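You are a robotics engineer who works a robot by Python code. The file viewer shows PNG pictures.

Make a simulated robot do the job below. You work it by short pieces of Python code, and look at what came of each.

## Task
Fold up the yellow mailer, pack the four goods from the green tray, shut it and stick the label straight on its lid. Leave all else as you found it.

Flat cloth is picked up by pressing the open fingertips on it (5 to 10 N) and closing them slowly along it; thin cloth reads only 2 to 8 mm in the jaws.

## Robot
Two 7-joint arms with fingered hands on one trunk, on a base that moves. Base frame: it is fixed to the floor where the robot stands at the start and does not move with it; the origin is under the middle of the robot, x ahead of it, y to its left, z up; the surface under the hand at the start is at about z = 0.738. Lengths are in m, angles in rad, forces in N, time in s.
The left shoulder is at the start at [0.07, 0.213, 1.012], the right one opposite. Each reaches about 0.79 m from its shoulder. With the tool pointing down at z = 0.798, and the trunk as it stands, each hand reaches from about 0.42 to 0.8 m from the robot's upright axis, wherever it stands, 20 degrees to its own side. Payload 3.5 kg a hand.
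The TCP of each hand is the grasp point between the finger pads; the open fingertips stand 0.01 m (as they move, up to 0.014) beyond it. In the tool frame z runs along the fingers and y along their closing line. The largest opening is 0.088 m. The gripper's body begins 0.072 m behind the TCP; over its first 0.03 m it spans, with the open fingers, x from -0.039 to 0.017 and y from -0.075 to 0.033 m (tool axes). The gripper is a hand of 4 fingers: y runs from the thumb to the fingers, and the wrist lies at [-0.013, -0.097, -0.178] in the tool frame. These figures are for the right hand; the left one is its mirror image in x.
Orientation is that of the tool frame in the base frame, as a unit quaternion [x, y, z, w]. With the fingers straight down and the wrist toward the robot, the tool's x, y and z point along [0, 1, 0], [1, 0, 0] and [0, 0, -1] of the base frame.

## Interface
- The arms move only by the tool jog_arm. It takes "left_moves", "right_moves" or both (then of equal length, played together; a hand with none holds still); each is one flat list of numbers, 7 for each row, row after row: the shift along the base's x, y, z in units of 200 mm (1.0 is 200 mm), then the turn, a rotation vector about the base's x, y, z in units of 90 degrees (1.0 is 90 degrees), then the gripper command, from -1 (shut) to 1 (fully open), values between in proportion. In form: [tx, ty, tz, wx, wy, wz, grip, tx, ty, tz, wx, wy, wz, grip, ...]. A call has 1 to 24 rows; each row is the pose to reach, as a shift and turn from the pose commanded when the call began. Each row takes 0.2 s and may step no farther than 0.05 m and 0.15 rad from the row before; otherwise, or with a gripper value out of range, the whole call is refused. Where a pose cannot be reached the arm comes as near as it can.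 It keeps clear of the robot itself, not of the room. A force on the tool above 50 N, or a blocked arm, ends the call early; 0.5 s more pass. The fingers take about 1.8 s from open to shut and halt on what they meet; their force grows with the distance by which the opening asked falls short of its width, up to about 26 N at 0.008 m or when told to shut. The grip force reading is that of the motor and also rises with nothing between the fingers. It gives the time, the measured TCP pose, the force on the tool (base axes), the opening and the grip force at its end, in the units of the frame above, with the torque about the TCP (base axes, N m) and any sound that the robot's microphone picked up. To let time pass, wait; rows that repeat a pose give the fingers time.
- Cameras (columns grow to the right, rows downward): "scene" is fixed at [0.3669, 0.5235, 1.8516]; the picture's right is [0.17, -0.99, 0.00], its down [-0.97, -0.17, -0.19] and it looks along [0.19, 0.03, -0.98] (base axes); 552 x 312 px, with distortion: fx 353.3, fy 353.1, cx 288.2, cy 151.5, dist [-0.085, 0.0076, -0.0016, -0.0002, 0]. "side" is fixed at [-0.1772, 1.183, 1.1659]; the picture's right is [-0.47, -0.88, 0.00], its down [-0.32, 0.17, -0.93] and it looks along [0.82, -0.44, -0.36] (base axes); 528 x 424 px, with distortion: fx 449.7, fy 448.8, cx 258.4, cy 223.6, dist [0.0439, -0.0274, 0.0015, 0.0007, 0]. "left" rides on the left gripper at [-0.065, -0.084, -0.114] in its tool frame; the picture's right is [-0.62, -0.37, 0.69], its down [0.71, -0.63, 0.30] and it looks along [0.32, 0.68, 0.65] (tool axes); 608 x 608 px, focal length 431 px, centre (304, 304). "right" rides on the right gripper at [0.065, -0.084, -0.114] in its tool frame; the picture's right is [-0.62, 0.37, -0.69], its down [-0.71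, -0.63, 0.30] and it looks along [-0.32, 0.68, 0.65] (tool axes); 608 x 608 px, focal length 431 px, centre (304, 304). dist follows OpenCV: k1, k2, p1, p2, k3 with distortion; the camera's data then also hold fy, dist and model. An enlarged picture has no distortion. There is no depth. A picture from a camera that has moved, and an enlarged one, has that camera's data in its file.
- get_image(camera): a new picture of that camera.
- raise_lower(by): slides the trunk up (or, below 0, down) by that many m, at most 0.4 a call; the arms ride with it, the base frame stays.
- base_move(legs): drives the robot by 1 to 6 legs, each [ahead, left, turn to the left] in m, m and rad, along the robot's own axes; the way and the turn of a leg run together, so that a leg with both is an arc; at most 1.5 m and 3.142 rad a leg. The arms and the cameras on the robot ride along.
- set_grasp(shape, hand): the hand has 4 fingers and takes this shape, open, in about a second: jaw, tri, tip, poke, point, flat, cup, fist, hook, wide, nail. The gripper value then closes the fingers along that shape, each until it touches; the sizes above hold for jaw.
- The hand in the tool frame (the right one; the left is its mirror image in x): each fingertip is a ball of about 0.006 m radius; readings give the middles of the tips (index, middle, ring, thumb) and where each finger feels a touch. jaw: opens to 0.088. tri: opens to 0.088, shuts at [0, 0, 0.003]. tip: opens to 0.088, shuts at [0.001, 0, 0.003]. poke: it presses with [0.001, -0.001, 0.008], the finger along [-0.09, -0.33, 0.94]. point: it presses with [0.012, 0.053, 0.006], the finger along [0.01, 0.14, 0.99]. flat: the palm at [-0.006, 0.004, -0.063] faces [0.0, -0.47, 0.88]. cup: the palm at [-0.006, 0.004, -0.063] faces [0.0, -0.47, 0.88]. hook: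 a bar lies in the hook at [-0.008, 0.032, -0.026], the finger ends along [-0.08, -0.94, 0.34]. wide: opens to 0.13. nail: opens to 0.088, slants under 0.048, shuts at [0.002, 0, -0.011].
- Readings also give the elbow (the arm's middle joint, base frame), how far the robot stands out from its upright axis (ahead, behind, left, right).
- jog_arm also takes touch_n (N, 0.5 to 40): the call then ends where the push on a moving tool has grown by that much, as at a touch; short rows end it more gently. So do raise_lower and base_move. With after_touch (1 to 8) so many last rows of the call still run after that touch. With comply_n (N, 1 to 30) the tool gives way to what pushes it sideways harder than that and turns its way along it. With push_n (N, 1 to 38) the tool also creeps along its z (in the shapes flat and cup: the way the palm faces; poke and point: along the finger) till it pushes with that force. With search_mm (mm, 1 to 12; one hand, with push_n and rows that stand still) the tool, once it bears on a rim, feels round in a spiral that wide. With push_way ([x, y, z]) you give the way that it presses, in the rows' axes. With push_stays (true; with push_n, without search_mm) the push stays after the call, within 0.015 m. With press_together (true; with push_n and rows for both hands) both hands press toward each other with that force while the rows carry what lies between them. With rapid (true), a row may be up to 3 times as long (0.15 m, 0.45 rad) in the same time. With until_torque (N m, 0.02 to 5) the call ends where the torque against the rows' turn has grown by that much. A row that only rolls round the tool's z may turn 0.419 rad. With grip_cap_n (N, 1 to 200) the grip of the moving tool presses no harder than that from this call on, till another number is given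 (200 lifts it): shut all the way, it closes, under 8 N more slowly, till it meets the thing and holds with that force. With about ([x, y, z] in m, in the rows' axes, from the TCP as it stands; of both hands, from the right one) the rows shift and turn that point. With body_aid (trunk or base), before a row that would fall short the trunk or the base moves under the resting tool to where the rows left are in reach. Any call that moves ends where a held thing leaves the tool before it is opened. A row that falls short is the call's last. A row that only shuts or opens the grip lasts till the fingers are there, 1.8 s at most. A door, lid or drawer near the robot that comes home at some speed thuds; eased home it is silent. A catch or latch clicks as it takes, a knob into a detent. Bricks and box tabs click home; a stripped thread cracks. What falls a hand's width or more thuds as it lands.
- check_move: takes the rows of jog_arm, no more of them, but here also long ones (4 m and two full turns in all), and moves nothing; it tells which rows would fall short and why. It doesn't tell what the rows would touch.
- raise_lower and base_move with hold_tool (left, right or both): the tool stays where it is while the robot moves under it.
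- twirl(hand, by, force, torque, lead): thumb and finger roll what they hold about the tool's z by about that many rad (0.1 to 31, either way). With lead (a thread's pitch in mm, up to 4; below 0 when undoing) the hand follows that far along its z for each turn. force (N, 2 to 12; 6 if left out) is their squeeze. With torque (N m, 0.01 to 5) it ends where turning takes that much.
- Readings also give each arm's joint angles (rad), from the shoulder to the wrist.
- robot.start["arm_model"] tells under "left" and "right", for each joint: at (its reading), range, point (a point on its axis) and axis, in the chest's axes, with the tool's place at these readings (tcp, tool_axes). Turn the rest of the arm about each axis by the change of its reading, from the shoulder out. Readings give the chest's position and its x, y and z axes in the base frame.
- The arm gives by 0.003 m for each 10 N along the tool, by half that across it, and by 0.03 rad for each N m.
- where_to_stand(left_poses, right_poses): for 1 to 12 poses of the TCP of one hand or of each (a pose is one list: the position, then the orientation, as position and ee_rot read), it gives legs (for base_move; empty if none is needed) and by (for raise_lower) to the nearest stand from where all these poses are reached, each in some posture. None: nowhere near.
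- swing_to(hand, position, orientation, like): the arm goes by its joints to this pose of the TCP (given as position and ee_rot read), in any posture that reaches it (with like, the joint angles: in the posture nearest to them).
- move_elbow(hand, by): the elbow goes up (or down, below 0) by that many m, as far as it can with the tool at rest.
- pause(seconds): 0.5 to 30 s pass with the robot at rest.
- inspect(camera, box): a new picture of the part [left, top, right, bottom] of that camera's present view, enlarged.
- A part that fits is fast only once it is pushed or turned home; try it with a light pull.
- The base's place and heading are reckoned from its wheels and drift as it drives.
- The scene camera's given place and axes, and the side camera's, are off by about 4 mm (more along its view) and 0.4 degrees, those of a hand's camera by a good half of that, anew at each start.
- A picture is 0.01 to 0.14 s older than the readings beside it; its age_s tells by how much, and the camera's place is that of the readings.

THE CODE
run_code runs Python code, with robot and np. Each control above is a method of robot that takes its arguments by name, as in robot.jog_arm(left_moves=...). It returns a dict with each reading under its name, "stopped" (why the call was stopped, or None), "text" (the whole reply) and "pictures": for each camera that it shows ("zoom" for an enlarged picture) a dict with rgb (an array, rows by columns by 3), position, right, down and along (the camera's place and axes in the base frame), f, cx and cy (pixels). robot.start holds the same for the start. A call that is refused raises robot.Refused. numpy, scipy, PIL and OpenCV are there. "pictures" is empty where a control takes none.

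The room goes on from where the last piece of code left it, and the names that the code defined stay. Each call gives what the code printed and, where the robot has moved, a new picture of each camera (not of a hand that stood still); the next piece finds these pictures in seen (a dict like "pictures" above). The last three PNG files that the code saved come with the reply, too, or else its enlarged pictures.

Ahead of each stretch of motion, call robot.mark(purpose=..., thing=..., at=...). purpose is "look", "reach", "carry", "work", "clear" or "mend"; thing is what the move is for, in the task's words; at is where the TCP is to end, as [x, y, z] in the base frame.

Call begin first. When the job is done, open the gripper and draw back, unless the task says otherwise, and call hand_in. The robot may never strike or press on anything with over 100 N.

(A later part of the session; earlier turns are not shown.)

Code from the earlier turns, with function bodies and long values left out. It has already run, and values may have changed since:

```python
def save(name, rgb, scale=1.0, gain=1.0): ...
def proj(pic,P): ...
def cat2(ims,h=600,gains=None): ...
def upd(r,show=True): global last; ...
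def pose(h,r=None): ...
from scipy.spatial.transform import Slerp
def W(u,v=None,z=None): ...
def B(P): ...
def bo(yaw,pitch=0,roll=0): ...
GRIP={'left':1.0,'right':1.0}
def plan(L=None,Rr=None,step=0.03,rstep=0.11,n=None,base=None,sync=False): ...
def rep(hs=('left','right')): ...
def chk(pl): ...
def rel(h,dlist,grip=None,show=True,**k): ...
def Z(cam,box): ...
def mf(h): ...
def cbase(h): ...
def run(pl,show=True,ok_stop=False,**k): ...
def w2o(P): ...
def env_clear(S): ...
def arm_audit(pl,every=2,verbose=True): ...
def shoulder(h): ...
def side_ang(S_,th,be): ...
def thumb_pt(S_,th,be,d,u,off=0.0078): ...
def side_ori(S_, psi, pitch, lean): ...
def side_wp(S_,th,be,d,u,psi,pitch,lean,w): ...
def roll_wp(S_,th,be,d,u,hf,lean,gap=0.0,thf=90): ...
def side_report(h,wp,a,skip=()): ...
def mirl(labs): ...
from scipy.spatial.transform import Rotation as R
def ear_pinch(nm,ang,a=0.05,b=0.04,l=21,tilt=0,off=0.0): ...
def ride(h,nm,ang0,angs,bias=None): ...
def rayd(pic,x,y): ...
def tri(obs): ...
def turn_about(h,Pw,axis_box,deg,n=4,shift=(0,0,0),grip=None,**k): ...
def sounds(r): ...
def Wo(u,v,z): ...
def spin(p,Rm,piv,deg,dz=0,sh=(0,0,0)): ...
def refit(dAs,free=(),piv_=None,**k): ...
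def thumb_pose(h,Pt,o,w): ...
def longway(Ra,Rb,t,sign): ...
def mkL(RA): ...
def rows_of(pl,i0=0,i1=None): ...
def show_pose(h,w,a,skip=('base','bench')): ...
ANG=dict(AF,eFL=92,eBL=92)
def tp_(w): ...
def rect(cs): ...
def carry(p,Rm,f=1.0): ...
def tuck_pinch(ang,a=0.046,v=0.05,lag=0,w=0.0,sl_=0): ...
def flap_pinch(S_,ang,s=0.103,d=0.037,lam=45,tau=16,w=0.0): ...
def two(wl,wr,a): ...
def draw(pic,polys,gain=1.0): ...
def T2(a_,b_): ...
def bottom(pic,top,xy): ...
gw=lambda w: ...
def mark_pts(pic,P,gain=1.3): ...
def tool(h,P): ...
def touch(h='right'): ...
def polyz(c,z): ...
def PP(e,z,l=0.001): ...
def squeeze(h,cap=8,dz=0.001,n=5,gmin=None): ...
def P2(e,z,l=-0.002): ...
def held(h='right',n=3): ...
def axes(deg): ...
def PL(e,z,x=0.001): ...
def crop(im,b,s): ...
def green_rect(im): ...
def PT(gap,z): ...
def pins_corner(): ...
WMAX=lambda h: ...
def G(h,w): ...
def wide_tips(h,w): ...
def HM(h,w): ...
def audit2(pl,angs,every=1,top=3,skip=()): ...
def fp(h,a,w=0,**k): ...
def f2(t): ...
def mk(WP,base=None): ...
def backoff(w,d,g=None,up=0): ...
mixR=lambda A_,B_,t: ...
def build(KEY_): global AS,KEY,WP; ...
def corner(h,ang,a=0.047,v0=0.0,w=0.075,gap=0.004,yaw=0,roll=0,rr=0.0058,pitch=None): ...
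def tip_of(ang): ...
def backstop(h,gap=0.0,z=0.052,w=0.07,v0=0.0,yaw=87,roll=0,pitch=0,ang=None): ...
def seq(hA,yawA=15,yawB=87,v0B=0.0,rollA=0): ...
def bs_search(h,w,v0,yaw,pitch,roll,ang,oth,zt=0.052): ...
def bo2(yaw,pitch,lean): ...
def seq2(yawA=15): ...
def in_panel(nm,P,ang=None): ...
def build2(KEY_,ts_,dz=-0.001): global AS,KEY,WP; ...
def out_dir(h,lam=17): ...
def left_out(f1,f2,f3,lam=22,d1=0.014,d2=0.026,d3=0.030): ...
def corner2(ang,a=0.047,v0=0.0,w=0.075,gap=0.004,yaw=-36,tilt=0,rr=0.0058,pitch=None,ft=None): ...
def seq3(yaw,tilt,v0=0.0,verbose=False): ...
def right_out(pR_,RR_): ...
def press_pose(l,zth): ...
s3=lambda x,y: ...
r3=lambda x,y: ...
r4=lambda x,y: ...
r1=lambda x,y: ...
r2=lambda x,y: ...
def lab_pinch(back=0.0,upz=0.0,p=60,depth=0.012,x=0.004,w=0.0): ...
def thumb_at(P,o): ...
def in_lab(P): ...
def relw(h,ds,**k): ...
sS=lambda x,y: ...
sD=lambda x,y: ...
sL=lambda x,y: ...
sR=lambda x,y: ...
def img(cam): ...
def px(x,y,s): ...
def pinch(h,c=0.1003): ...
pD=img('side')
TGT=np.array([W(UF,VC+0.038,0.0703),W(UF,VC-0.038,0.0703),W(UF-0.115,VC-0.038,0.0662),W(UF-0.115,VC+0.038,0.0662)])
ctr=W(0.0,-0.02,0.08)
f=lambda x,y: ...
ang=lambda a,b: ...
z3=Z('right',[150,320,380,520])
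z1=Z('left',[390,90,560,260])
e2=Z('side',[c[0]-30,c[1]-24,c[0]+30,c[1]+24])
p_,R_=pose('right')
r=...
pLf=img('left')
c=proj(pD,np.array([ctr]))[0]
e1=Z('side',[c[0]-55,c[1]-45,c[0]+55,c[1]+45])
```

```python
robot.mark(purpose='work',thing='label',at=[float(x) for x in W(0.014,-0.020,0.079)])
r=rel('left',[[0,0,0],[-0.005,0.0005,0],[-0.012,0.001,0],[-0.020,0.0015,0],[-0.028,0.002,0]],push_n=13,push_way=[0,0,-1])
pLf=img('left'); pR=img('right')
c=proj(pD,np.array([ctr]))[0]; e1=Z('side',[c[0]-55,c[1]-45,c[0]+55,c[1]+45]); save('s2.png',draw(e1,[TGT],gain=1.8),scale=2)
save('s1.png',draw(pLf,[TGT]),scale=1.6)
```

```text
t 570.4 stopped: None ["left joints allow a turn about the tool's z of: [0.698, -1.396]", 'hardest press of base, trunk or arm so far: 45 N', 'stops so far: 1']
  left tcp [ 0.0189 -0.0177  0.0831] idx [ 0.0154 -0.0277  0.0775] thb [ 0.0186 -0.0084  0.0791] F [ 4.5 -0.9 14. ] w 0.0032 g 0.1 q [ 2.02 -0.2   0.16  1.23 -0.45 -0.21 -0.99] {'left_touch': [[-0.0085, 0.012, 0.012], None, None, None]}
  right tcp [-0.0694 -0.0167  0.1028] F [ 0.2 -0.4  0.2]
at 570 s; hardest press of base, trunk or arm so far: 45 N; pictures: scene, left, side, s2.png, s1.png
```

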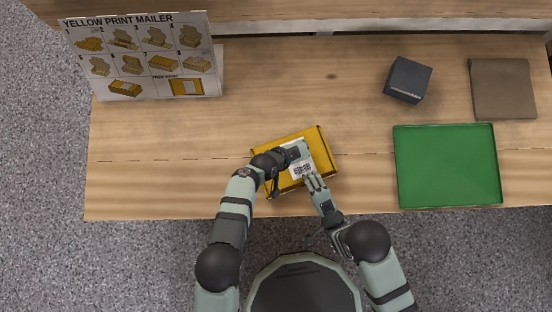

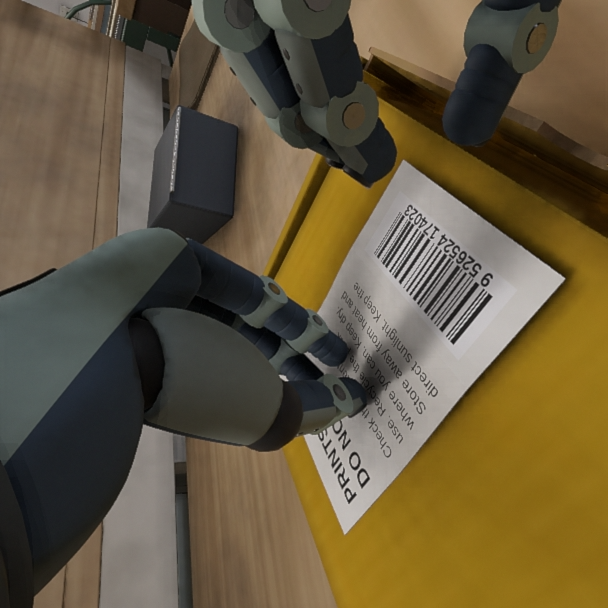

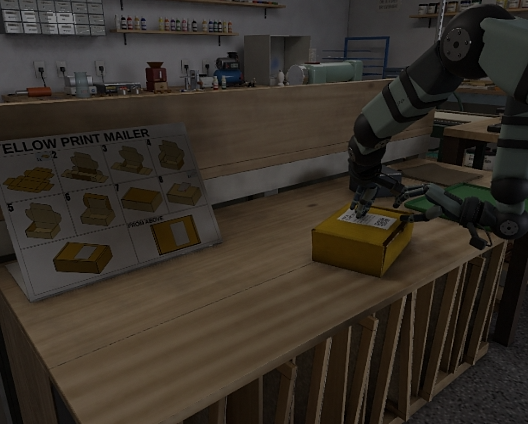

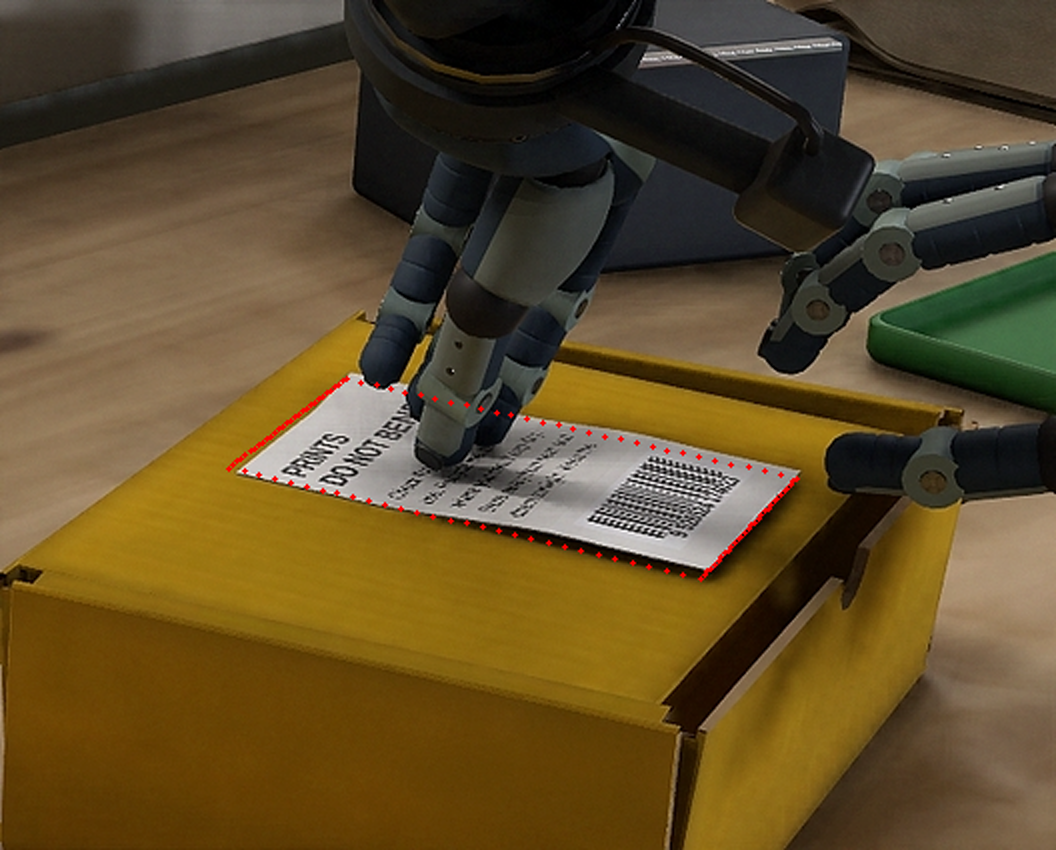

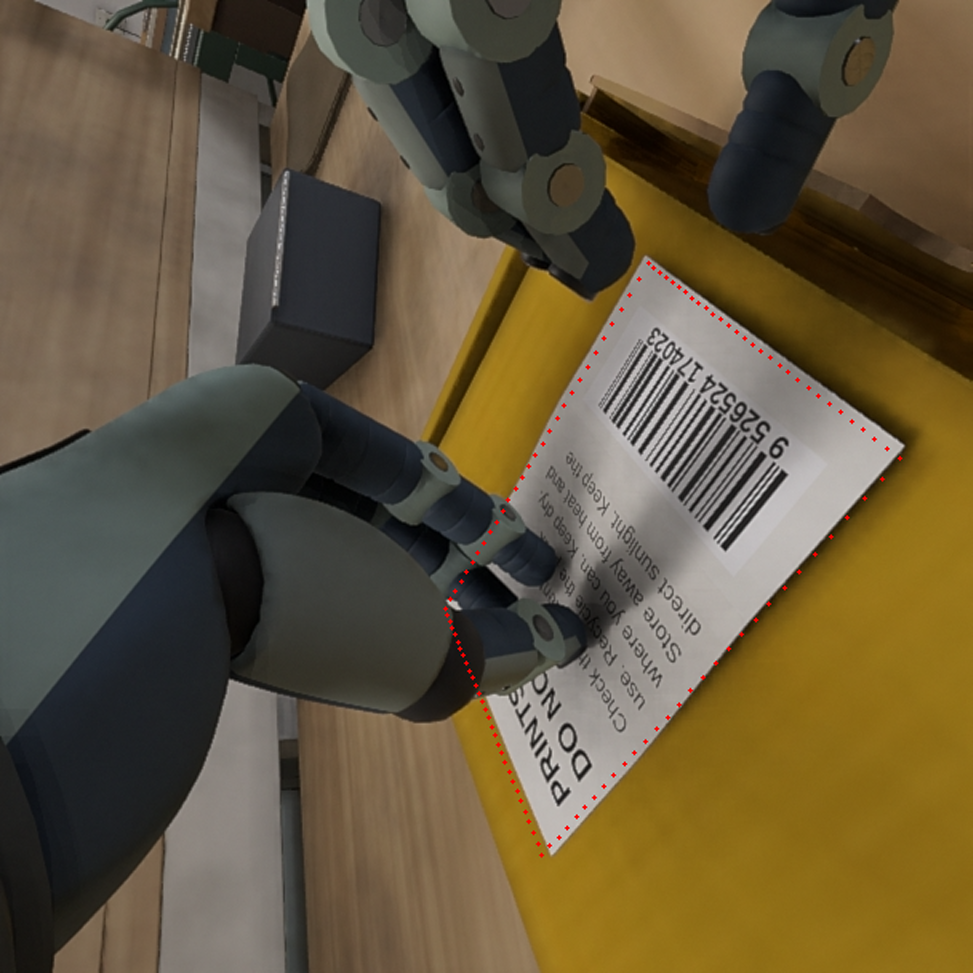

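```python
pr,Rr_=pose('right'); br=B(pr)
Rend=bo(-10,32,0)
Rm1=Slerp([0,1],R.from_matrix([Rr_,Rend]))(0.3).as_matrix()
pl=plan(Rr=[(W(-0.085,-0.040,0.135),Rm1,G('right',0.035)),(W(-0.095,-0.12,0.185),Slerp([0,1],R.from_matrix([Rr_,Rend]))(0.7).as_matrix(),0.4),(W(-0.10,-0.21,0.215),Rend,1.0)],step=0.028,rstep=0.09)
s_=chk(pl); print(s_); audit2(pl,ANG,every=2)
if 'every row is in reach' in s_:
    robot.mark(purpose='clear',thing='label',at=[float(x) for x in pl['right']['P'][-1]])
    run(pl,ok_stop=True)
```

```text
N=9 right hand would fall short: row 5, 6, 7, 8, 9 (row 5: the arm would meet the robot's body; short by 0.011 m and 0.017 rad; another posture of the arm reaches the last pose; with body_aid the robot looks for a place from which the rows are in reach)
0 r: thumb/front 27 thumb/lid 36 thumb/tuck 36
2 r: index/o-index 52 index/o-palm 52 thumb/front 55
4 r: thumb/front 83 thumb/oR 84 thumb/eFR 84
6 r: thumb/front 118 thumb/oR 119 thumb/eFR 120
8 r: thumb/oR 163 thumb/front 163 thumb/eFR 165
at 570 s; hardest press of base, trunk or arm so far: 45 N; pictures: scene, side
```

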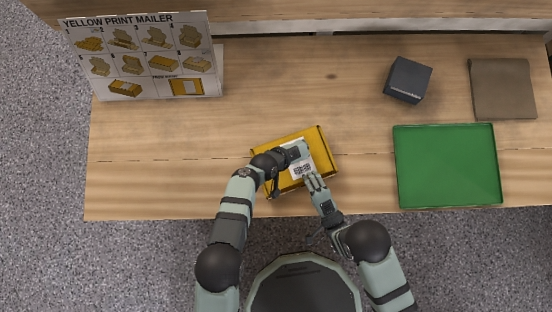

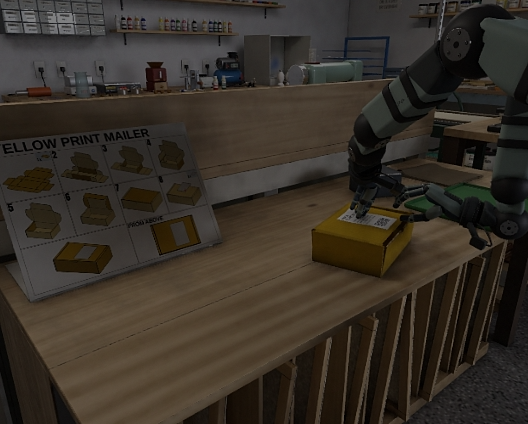

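```python
good=[]
for end,yaw,pit in (((-0.05,-0.21,0.20),0,25),((-0.03,-0.21,0.19),10,20),((-0.06,-0.20,0.17),15,25),((-0.02,-0.22,0.20),0,35),((-0.04,-0.22,0.20),20,35),((-0.04,-0.22,0.20),-15,15)):
    Rend=bo(yaw,pit,0); S_=Slerp([0,1],R.from_matrix([Rr_,Rend])); e=np.array(end)
    w1=np.array([-0.074,-0.045,0.135]); w2=w1+(e-w1)*0.5+[0,0,0.012]
    p_=plan(Rr=[(W(*w1),S_(0.25).as_matrix(),G('right',0.035)),(W(*w2),S_(0.65).as_matrix(),0.3),(W(*e),Rend,1.0)],step=0.028,rstep=0.09)
    s_=chk(p_); print(end,yaw,pit,s_[:160])
    if 'every row is in reach' in s_: good.append(p_)
if good: audit2(good[0],ANG,every=2)
```

```text
(-0.05, -0.21, 0.2) 0 25 N=9 right hand would fall short: row 4, 5, 6, 7, 8, 9 (row 4: the arm would meet the robot's body; short by 0.015 m and 0.035 rad; another posture of the arm re
(-0.03, -0.21, 0.19) 10 20 N=9 right hand would fall short: row 4, 5, 6, 7, 8, 9 (row 4: the arm would meet the robot's body; short by 0.025 m and 0.07 rad; another posture of the arm rea
(-0.06, -0.2, 0.17) 15 25 N=8 right hand would fall short: row 4, 5, 6, 7, 8 (row 4: the arm would meet the robot's body; short by 0.025 m and 0.07 rad; another posture of the arm reache
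(-0.02, -0.22, 0.2) 0 35 N=9 right hand would fall short: row 5, 6, 7, 8, 9 (row 5: the arm would meet the robot's body; short by 0.027 m and 0.052 rad; another posture of the arm reach
(-0.04, -0.22, 0.2) 20 35 N=9 right hand would fall short: row 5, 6, 7, 8, 9 (row 5: the arm would meet the robot's body; short by 0.016 m and 0.035 rad; another posture of the arm reach
(-0.04, -0.22, 0.2) -15 15 N=10 every row is in reach
0 r: thumb/front 23 thumb/lid 30 thumb/tuck 30
2 r: index/o-index 33 index/o-palm 33 middle/o-index 38
4 r: index/o-index 59 index/o-palm 60 thumb/front 62
6 r: thumb/oR 86 thumb/front 87 thumb/rR 87
8 r: thumb/oR 125 thumb/rR 126 thumb/front 126
9 r: thumb/oR 148 thumb/rR 149 thumb/front 149
at 570 s; hardest press of base, trunk or arm so far: 45 N; pictures: scene, side
```

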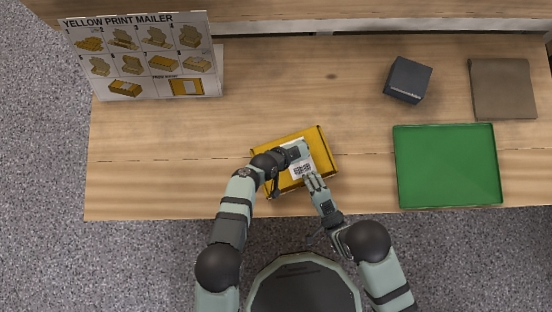

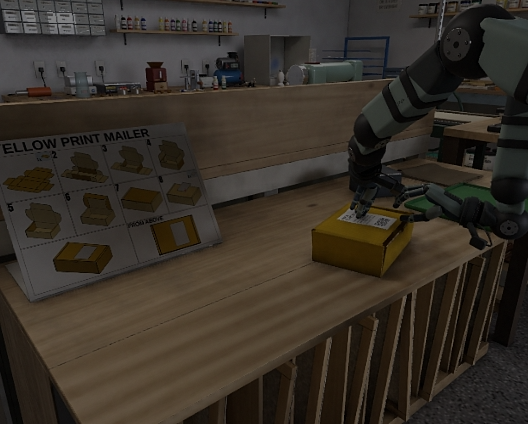

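```python
pl=good[0]
robot.mark(purpose='clear',thing='label',at=[float(x) for x in pl['right']['P'][-1]])
run(pl,ok_stop=True)
bl=B(pose('left')[0]); print(bl)
def rub(pts,F,step=0.011):
    # pts: TCP (u,v) way points; rows are shifts from the commanded pose, which lags the last way point by nothing
    global RUB
    P=np.vstack([RUB]+[np.array(p,float) for p in pts]); d=np.r_[0,np.cumsum(np.linalg.norm(np.diff(P,axis=0),axis=1))]
    rows=[]
    for a,b in zip(P[:-1],P[1:]):
        n=max(1,int(np.ceil(np.linalg.norm(b-a)/step)))
        for k in range(1,n+1):
            q=a+(b-a)*k/n-RUB; rows.append([q[0],q[1],0.035*q[0]])
    print('rows',len(rows)); r=rel('left',rows,push_n=F,push_way=[0,0,-1]); RUB=P[-1]; return r
RUB=np.array([bl[0]-0.003,bl[1]])
robot.mark(purpose='work',thing='label',at=[float(x) for x in W(-0.042,-0.012,0.077)])
r=rub([(-0.005,-0.012),(-0.044,-0.012)],11)
pLf=img('left')
c=proj(pD,np.array([ctr]))[0]; e1=Z('side',[c[0]-55,c[1]-45,c[0]+55,c[1]+45]); save('s2.png',e1['rgb'],gain=1.8,scale=2)
```

```text
t 573.0 stopped: None ["right joints allow a turn about the tool's z of: [4.363, -4.014]", 'hardest press of base, trunk or arm so far: 45 N', 'stops so far: 1']
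  left tcp [ 0.0165 -0.0204  0.0818] F [ 2.7 -3.3 12.9]
  right tcp [-0.0402 -0.222   0.2024] idx [ 0.0058 -0.2277  0.2108] thb [-0.0833 -0.21    0.1879] F [ 0.2  0.3 -0.6] w 0.0786 g 0.2 q [ 2.55 -0.05 -0.21  1.92 -0.18  0.27  0.01] {}
[ 0.0165 -0.0204  0.0818]
rows 6
t 574.8 stopped: None ["left joints allow a turn about the tool's z of: [1.571, -0.873]", 'hardest press of base, trunk or arm so far: 45 N', 'stops so far: 1']
  left tcp [-0.0406 -0.0093  0.0782] idx [-0.0449 -0.0137  0.075 ] thb [-0.0394 -0.002   0.0763] F [ 2.8  2.1 10.6] w 0.0046 g 0.1 q [ 2.16 -0.24  0.18  1.54 -0.44 -0.02 -1.02] {'left_touch': [[-0.0075, 0.0059, 0.0089], None, None, [-0.0025, -0.0098, 0.0097]]}
  right tcp [-0.0393 -0.2215  0.2018] F [-0.7  0.5 -0.8]
at 575 s; hardest press of base, trunk or arm so far: 45 N; pictures: scene, right, left, side, s2.png
```

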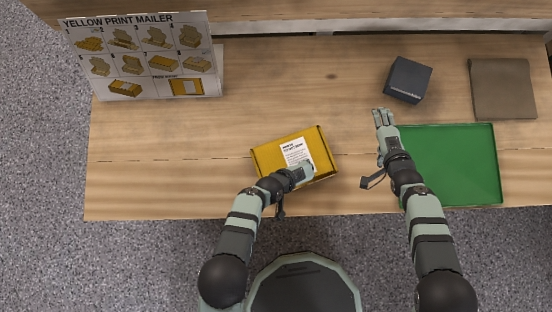

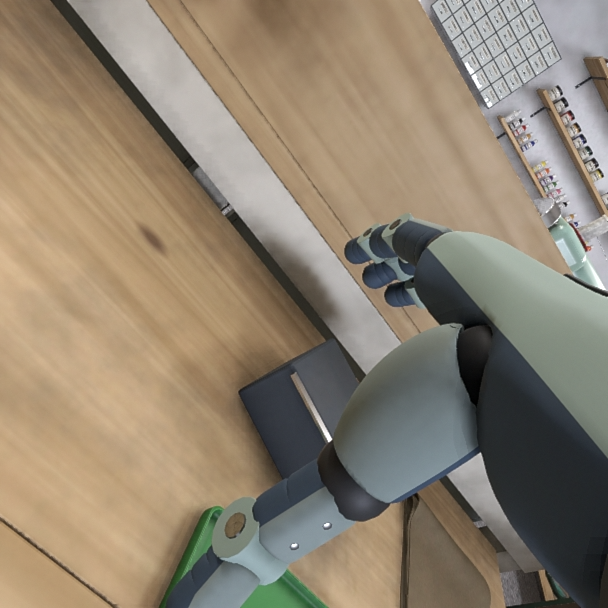

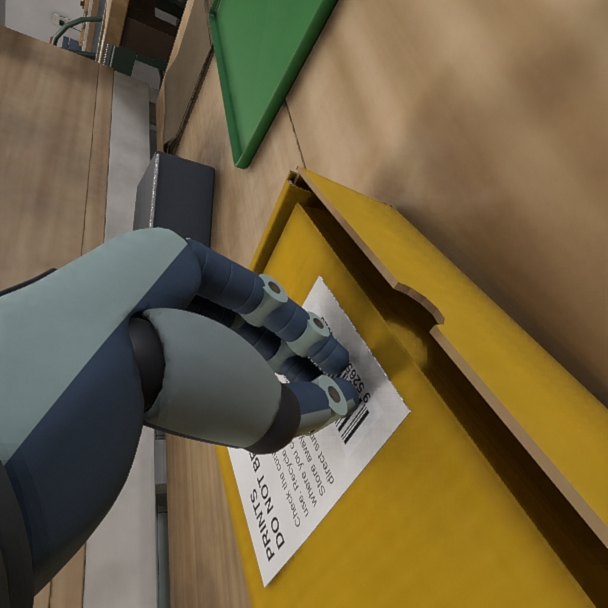

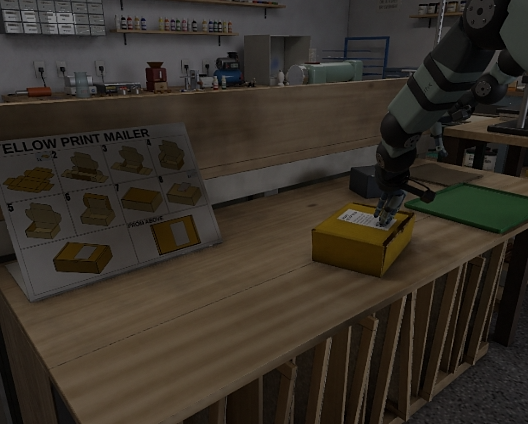

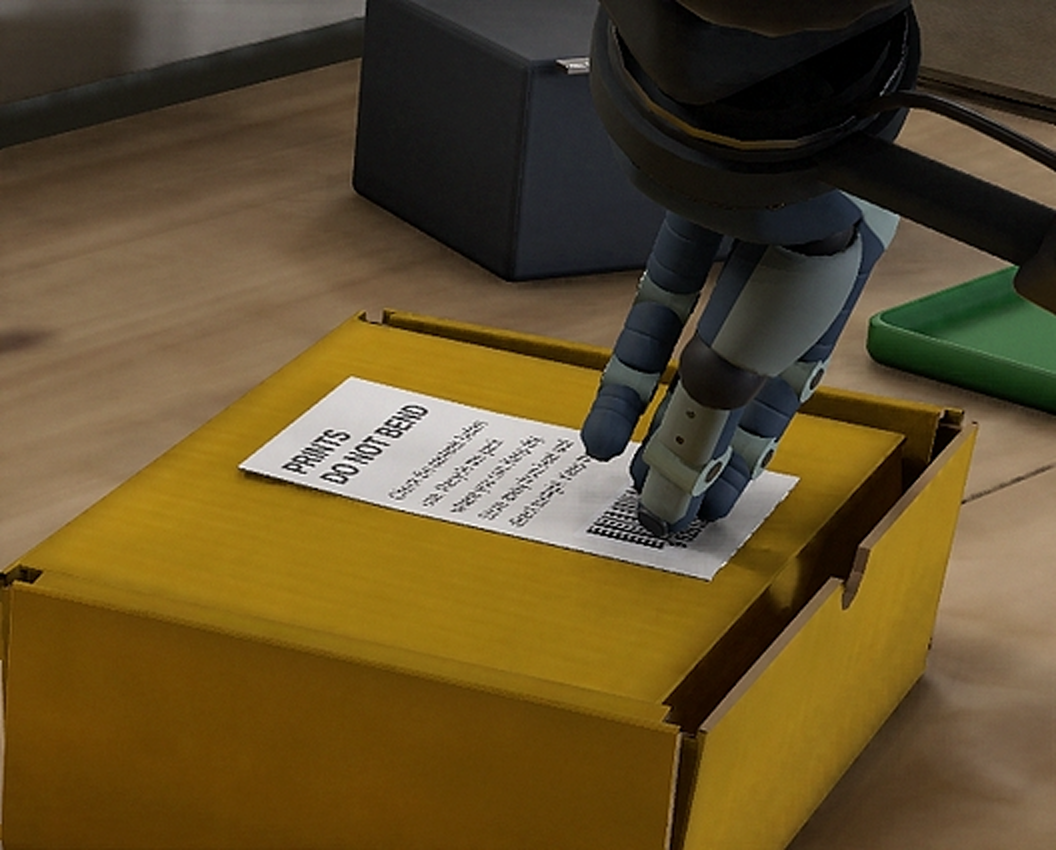

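```python
robot.mark(purpose='work',thing='label',at=[float(x) for x in W(-0.042,-0.040,0.077)])
r=rub([(-0.044,0.009),(0.056,0.009),(0.056,-0.018)],14,step=0.008)
c=proj(pD,np.array([ctr]))[0]; e1=Z('side',[c[0]-55,c[1]-45,c[0]+55,c[1]+45]); save('s1.png',e1['rgb'],gain=1.8,scale=2)
if not r['stopped']:
    r=rub([(0.056,-0.041),(-0.046,-0.041)],14,step=0.008)
pLf=img('left')
e1=Z('side',[c[0]-55,c[1]-45,c[0]+55,c[1]+45]); save('s2.png',e1['rgb'],gain=1.8,scale=2)
```

```text
rows 20
t 579.3 stopped: None ["left joints allow a turn about the tool's z of: [0.349, -1.92]", 'hardest press of base, trunk or arm so far: 45 N', 'stops so far: 1']
  left tcp [ 0.059  -0.0132  0.081 ] idx [ 0.0538 -0.0152  0.0781] thb [ 0.0602 -0.0072  0.0791] F [ 1.6  4.6 10.8] w 0.0028 g 0.1 q [ 1.88 -0.16  0.15  0.94 -0.47 -0.39 -0.97] {'left_touch': [[-0.0062, 0.002, 0.0083], None, None, None]}
  right tcp [-0.0389 -0.2195  0.2023] F [-0.5  0.9 -1. ]
rows 16
t 583.0 stopped: None ["left joints allow a turn about the tool's z of: [1.222, -0.524]", 'hardest press of base, trunk or arm so far: 45 N', 'stops so far: 1']
  left tcp [-0.0405 -0.0374  0.0783] idx [-0.0436 -0.0415  0.0743] thb [-0.04   -0.0291  0.0753] F [ 5.1  2.1 15.1] w 0.0019 g 0.1 q [ 2.13 -0.3   0.2   1.46 -0.42 -0.04 -0.95] {'left_touch': [[-0.0067, 0.0056, 0.0099], None, None, [-0.0032, -0.0105, 0.01]]}
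  right tcp [-0.0389 -0.2198  0.202 ] F [-1.6 -0.4 -0.2]
at 583 s; hardest press of base, trunk or arm so far: 45 N; pictures: scene, left, side, s1.png, s2.png
```

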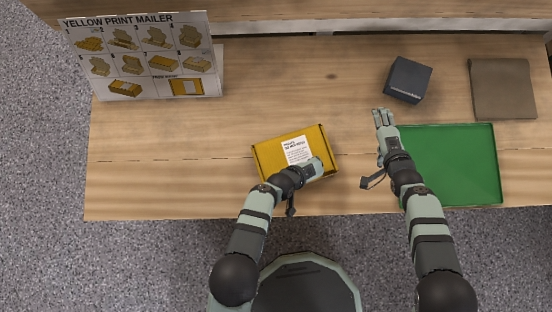

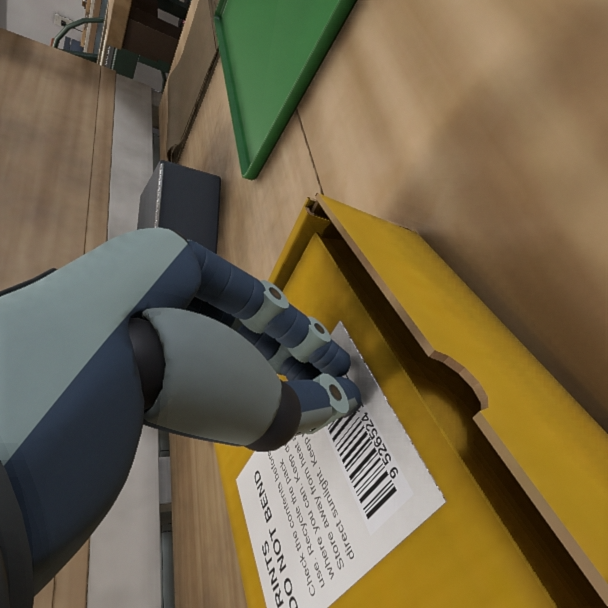

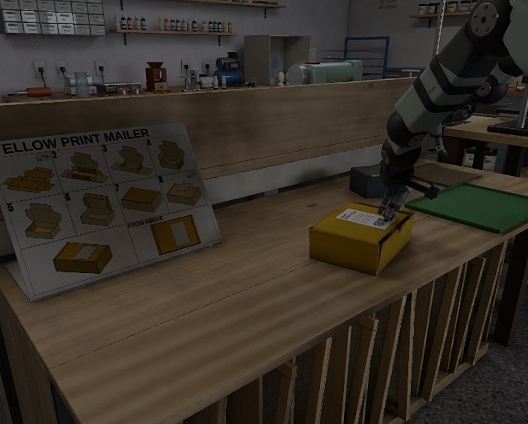

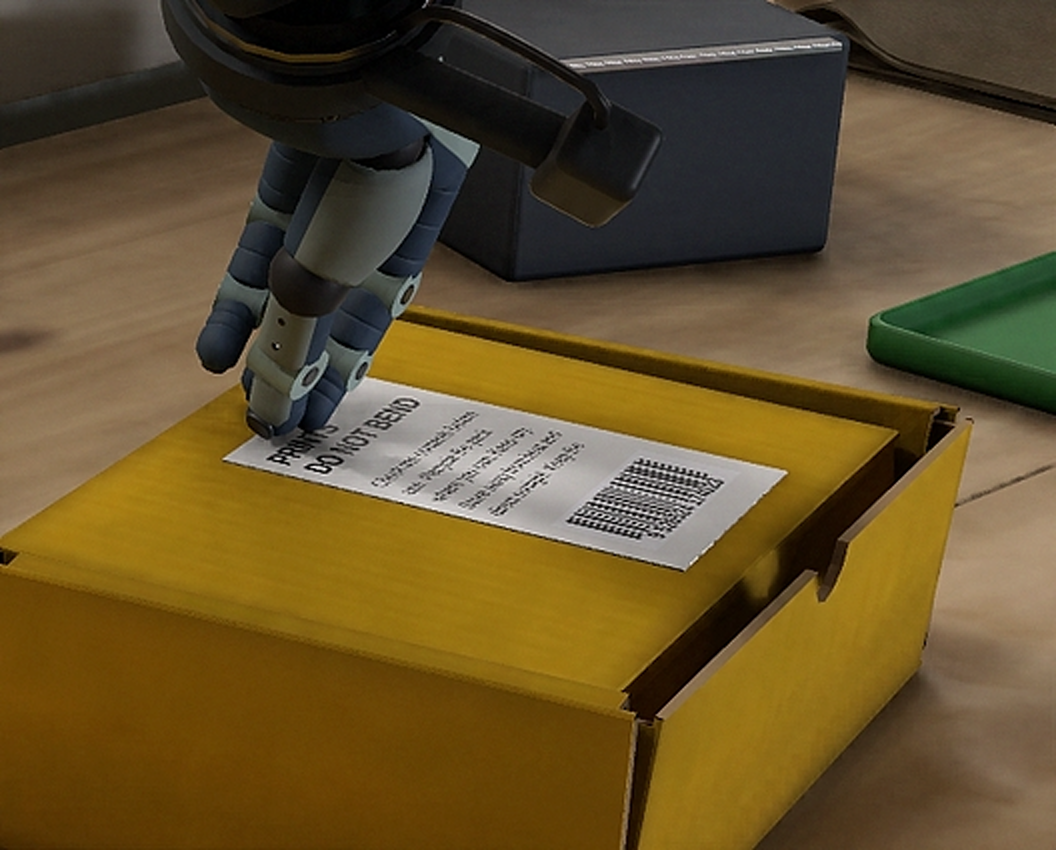

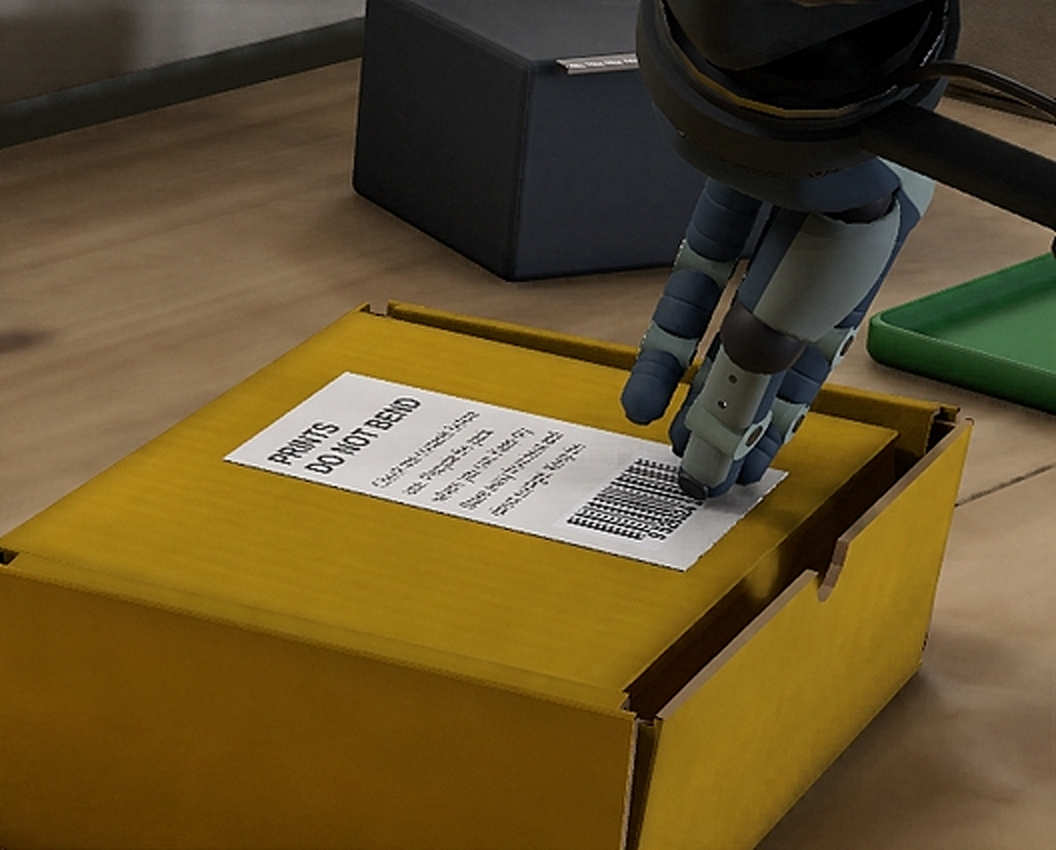

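```python
pS=img('scene')
c=proj(pS,np.array([ctr]))[0]; zs=Z('scene',[c[0]-46,c[1]-42,c[0]+46,c[1]+42]); save('s1.png',zs['rgb'],scale=2)
c2=proj(pD,np.array([W(0.008,-0.022,0.07)]))[0]; e2=Z('side',[c2[0]-44,c2[1]-35,c2[0]+44,c2[1]+35]); save('s2.png',e2['rgb'],gain=2.2,scale=2.4)
zl=Z('left',[200,300,500,608]); save('s3.png',zl['rgb'],scale=1.7,gain=1.2)
```

```text
at 583 s; hardest press of base, trunk or arm so far: 45 N; pictures: s1.png, s2.png, s3.png
```

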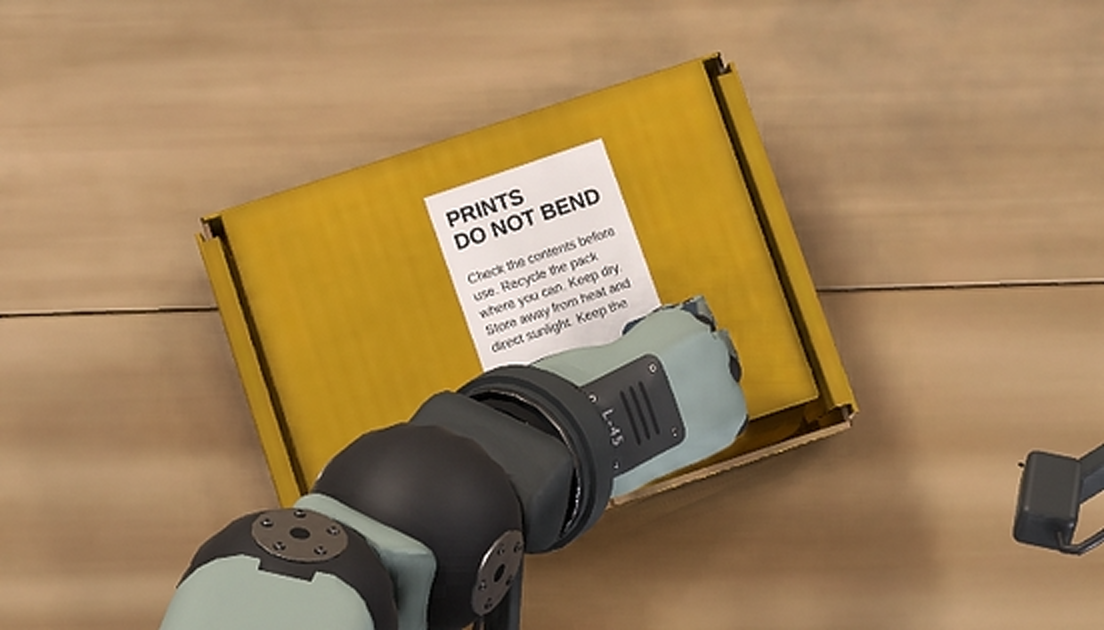

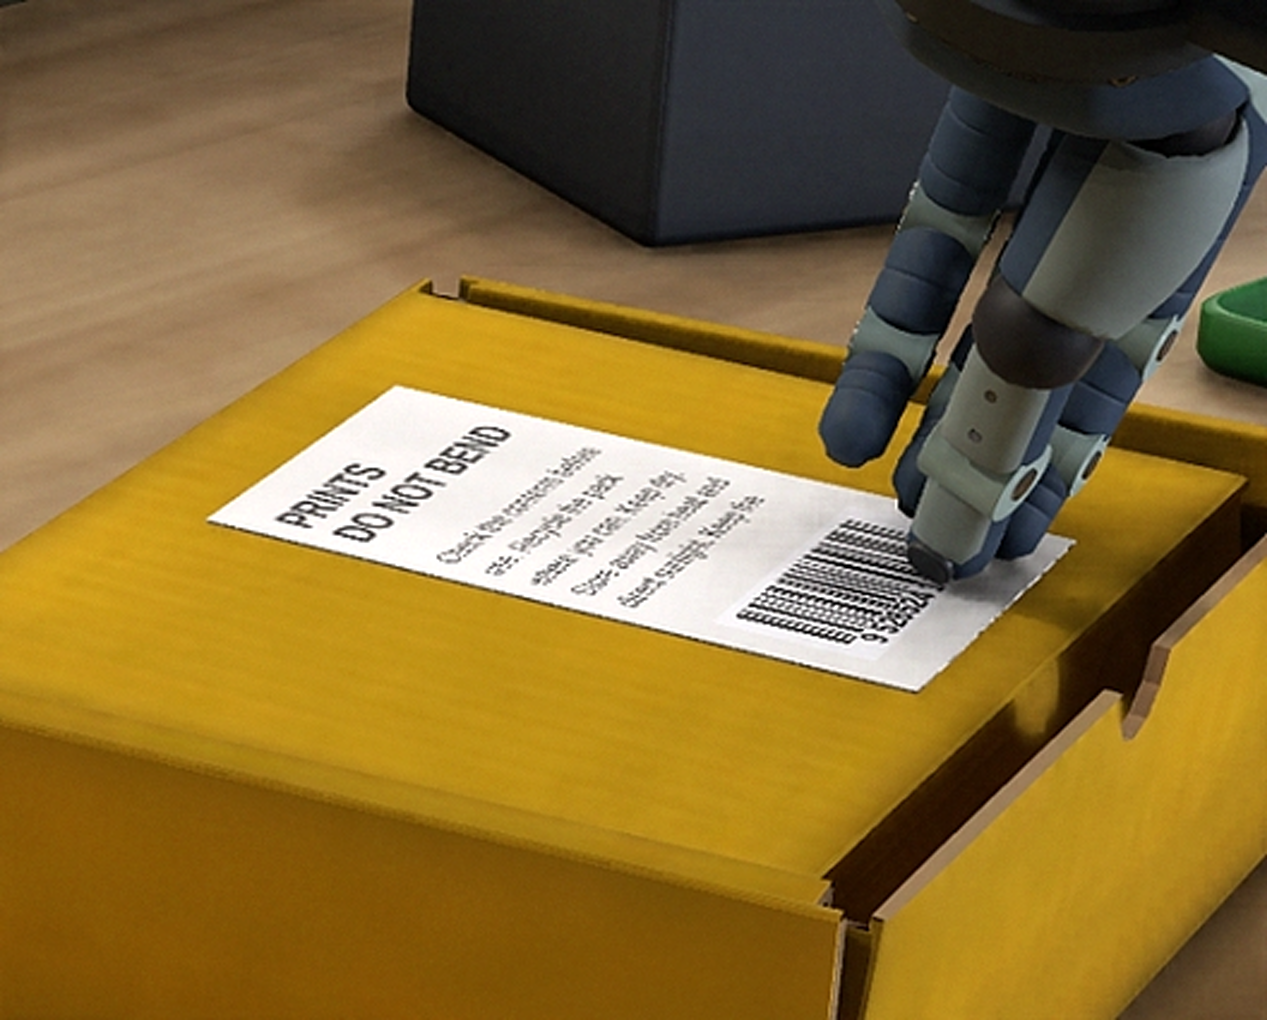

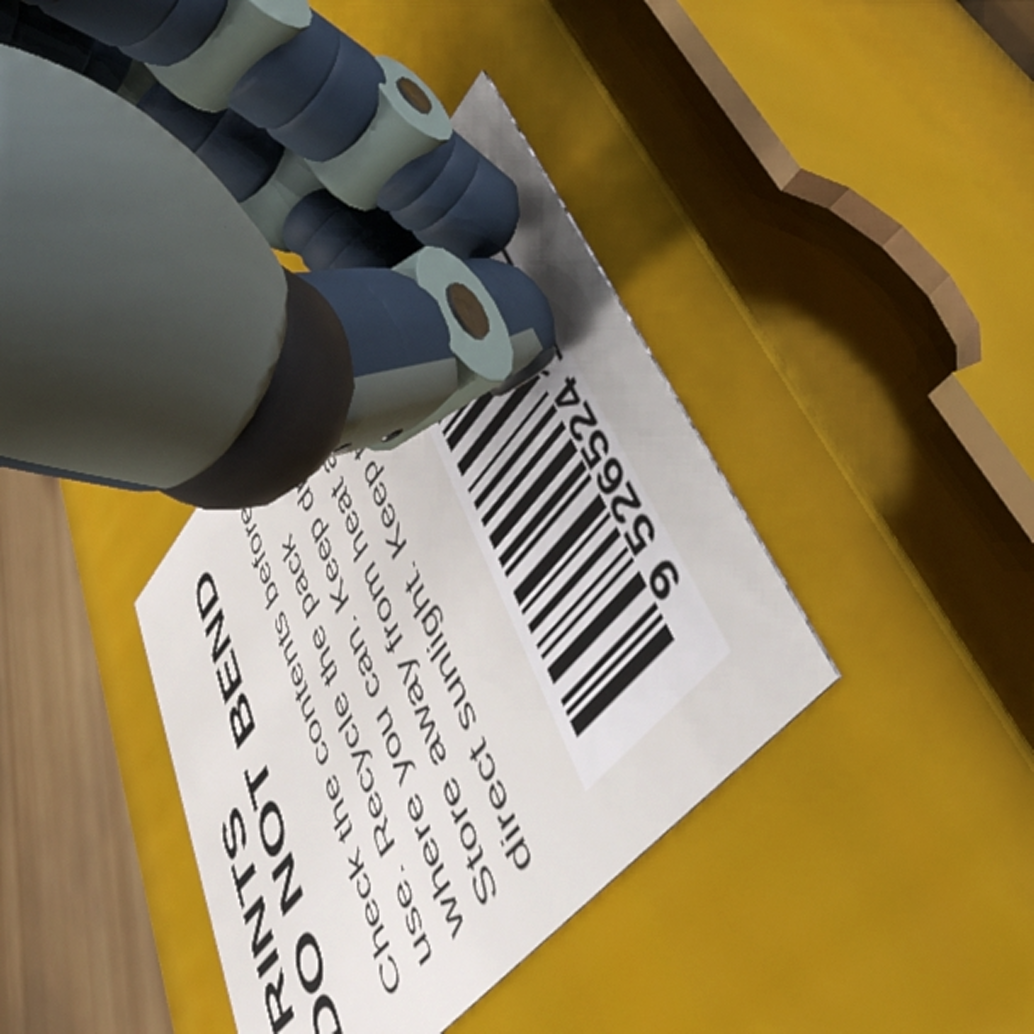

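```python
pl0,Rl0=cbase('left'); bl=B(pl0); print(bl)
good=[]
for end,o_ in (((-0.03,0.19,0.20),bo2(-70,8,10)),((-0.02,0.17,0.20),bo2(-90,1,15)),((0.0,0.17,0.21),bo2(-60,10,5))):
    S_=Slerp([0,1],R.from_matrix([Rl0,o_])); e=np.array(end); w1=bl+[0,0,0.030]; w2=w1+(e-w1)*0.4+[0,0,0.018]
    p_=plan(L=[(W(*w1),Rl0,GRIP['left']),(W(*w2),S_(0.4).as_matrix(),0.1),(W(*e),o_,1.0)],step=0.026,rstep=0.09,base={'left':(pl0,Rl0)})
    s_=chk(p_); print(end,s_[:170])
    if 'every row is in reach' in s_: good.append(p_); break
if good:
    pl=good[0]; audit2(pl,ANG,every=2)
    robot.mark(purpose='clear',thing='label',at=[float(x) for x in pl['left']['P'][-1]])
    run(pl,ok_stop=True)
    c=proj(pS,np.array([ctr]))[0]; zs=Z('scene',[c[0]-46,c[1]-42,c[0]+46,c[1]+42]); save('s1.png',zs['rgb'],scale=2)
    c2=proj(pD,np.array([W(0.0,0.0,0.05)]))[0]; e2=Z('side',[c2[0]-62,c2[1]-50,c2[0]+62,c2[1]+50]); save('s2.png',e2['rgb'],gain=2.2,scale=2.4)
```

```text
[-0.043  -0.0384  0.0707]
(-0.03, 0.19, 0.2) N=11 every row is in reach
0 l: index/lid 20 thumb/lid 21 middle/lid 24
2 l: thumb/lid 49 index/lid 50 middle/lid 54
4 l: thumb/lid 75 thumb/iL 78 thumb/rL 78
6 l: thumb/oL 87 thumb/rL 87 thumb/iL 88
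8 l: index/rL 111 index/iL 111 index/oL 112
10 l: index/oL 132 index/rL 132 index/iL 134
t 585.9 stopped: None ["left joints allow a turn about the tool's z of: [2.618, -1.92]", 'hardest press of base, trunk or arm so far: 45 N', 'stops so far: 1']
  left tcp [-0.033   0.1909  0.1953] idx [-0.0232  0.1488  0.1993] thb [-0.0459  0.2303  0.1845] F [ 0.7 -0.3  0.1] w 0.0731 g 0.1 q [ 2.61  0.3  -0.06  2.   -0.52 -0.13 -1.15] {}
  right tcp [-0.0379 -0.221   0.2024] F [-0.1  0.3 -0.8]
at 586 s; hardest press of base, trunk or arm so far: 45 N; pictures: scene, left, side, s1.png, s2.png
```

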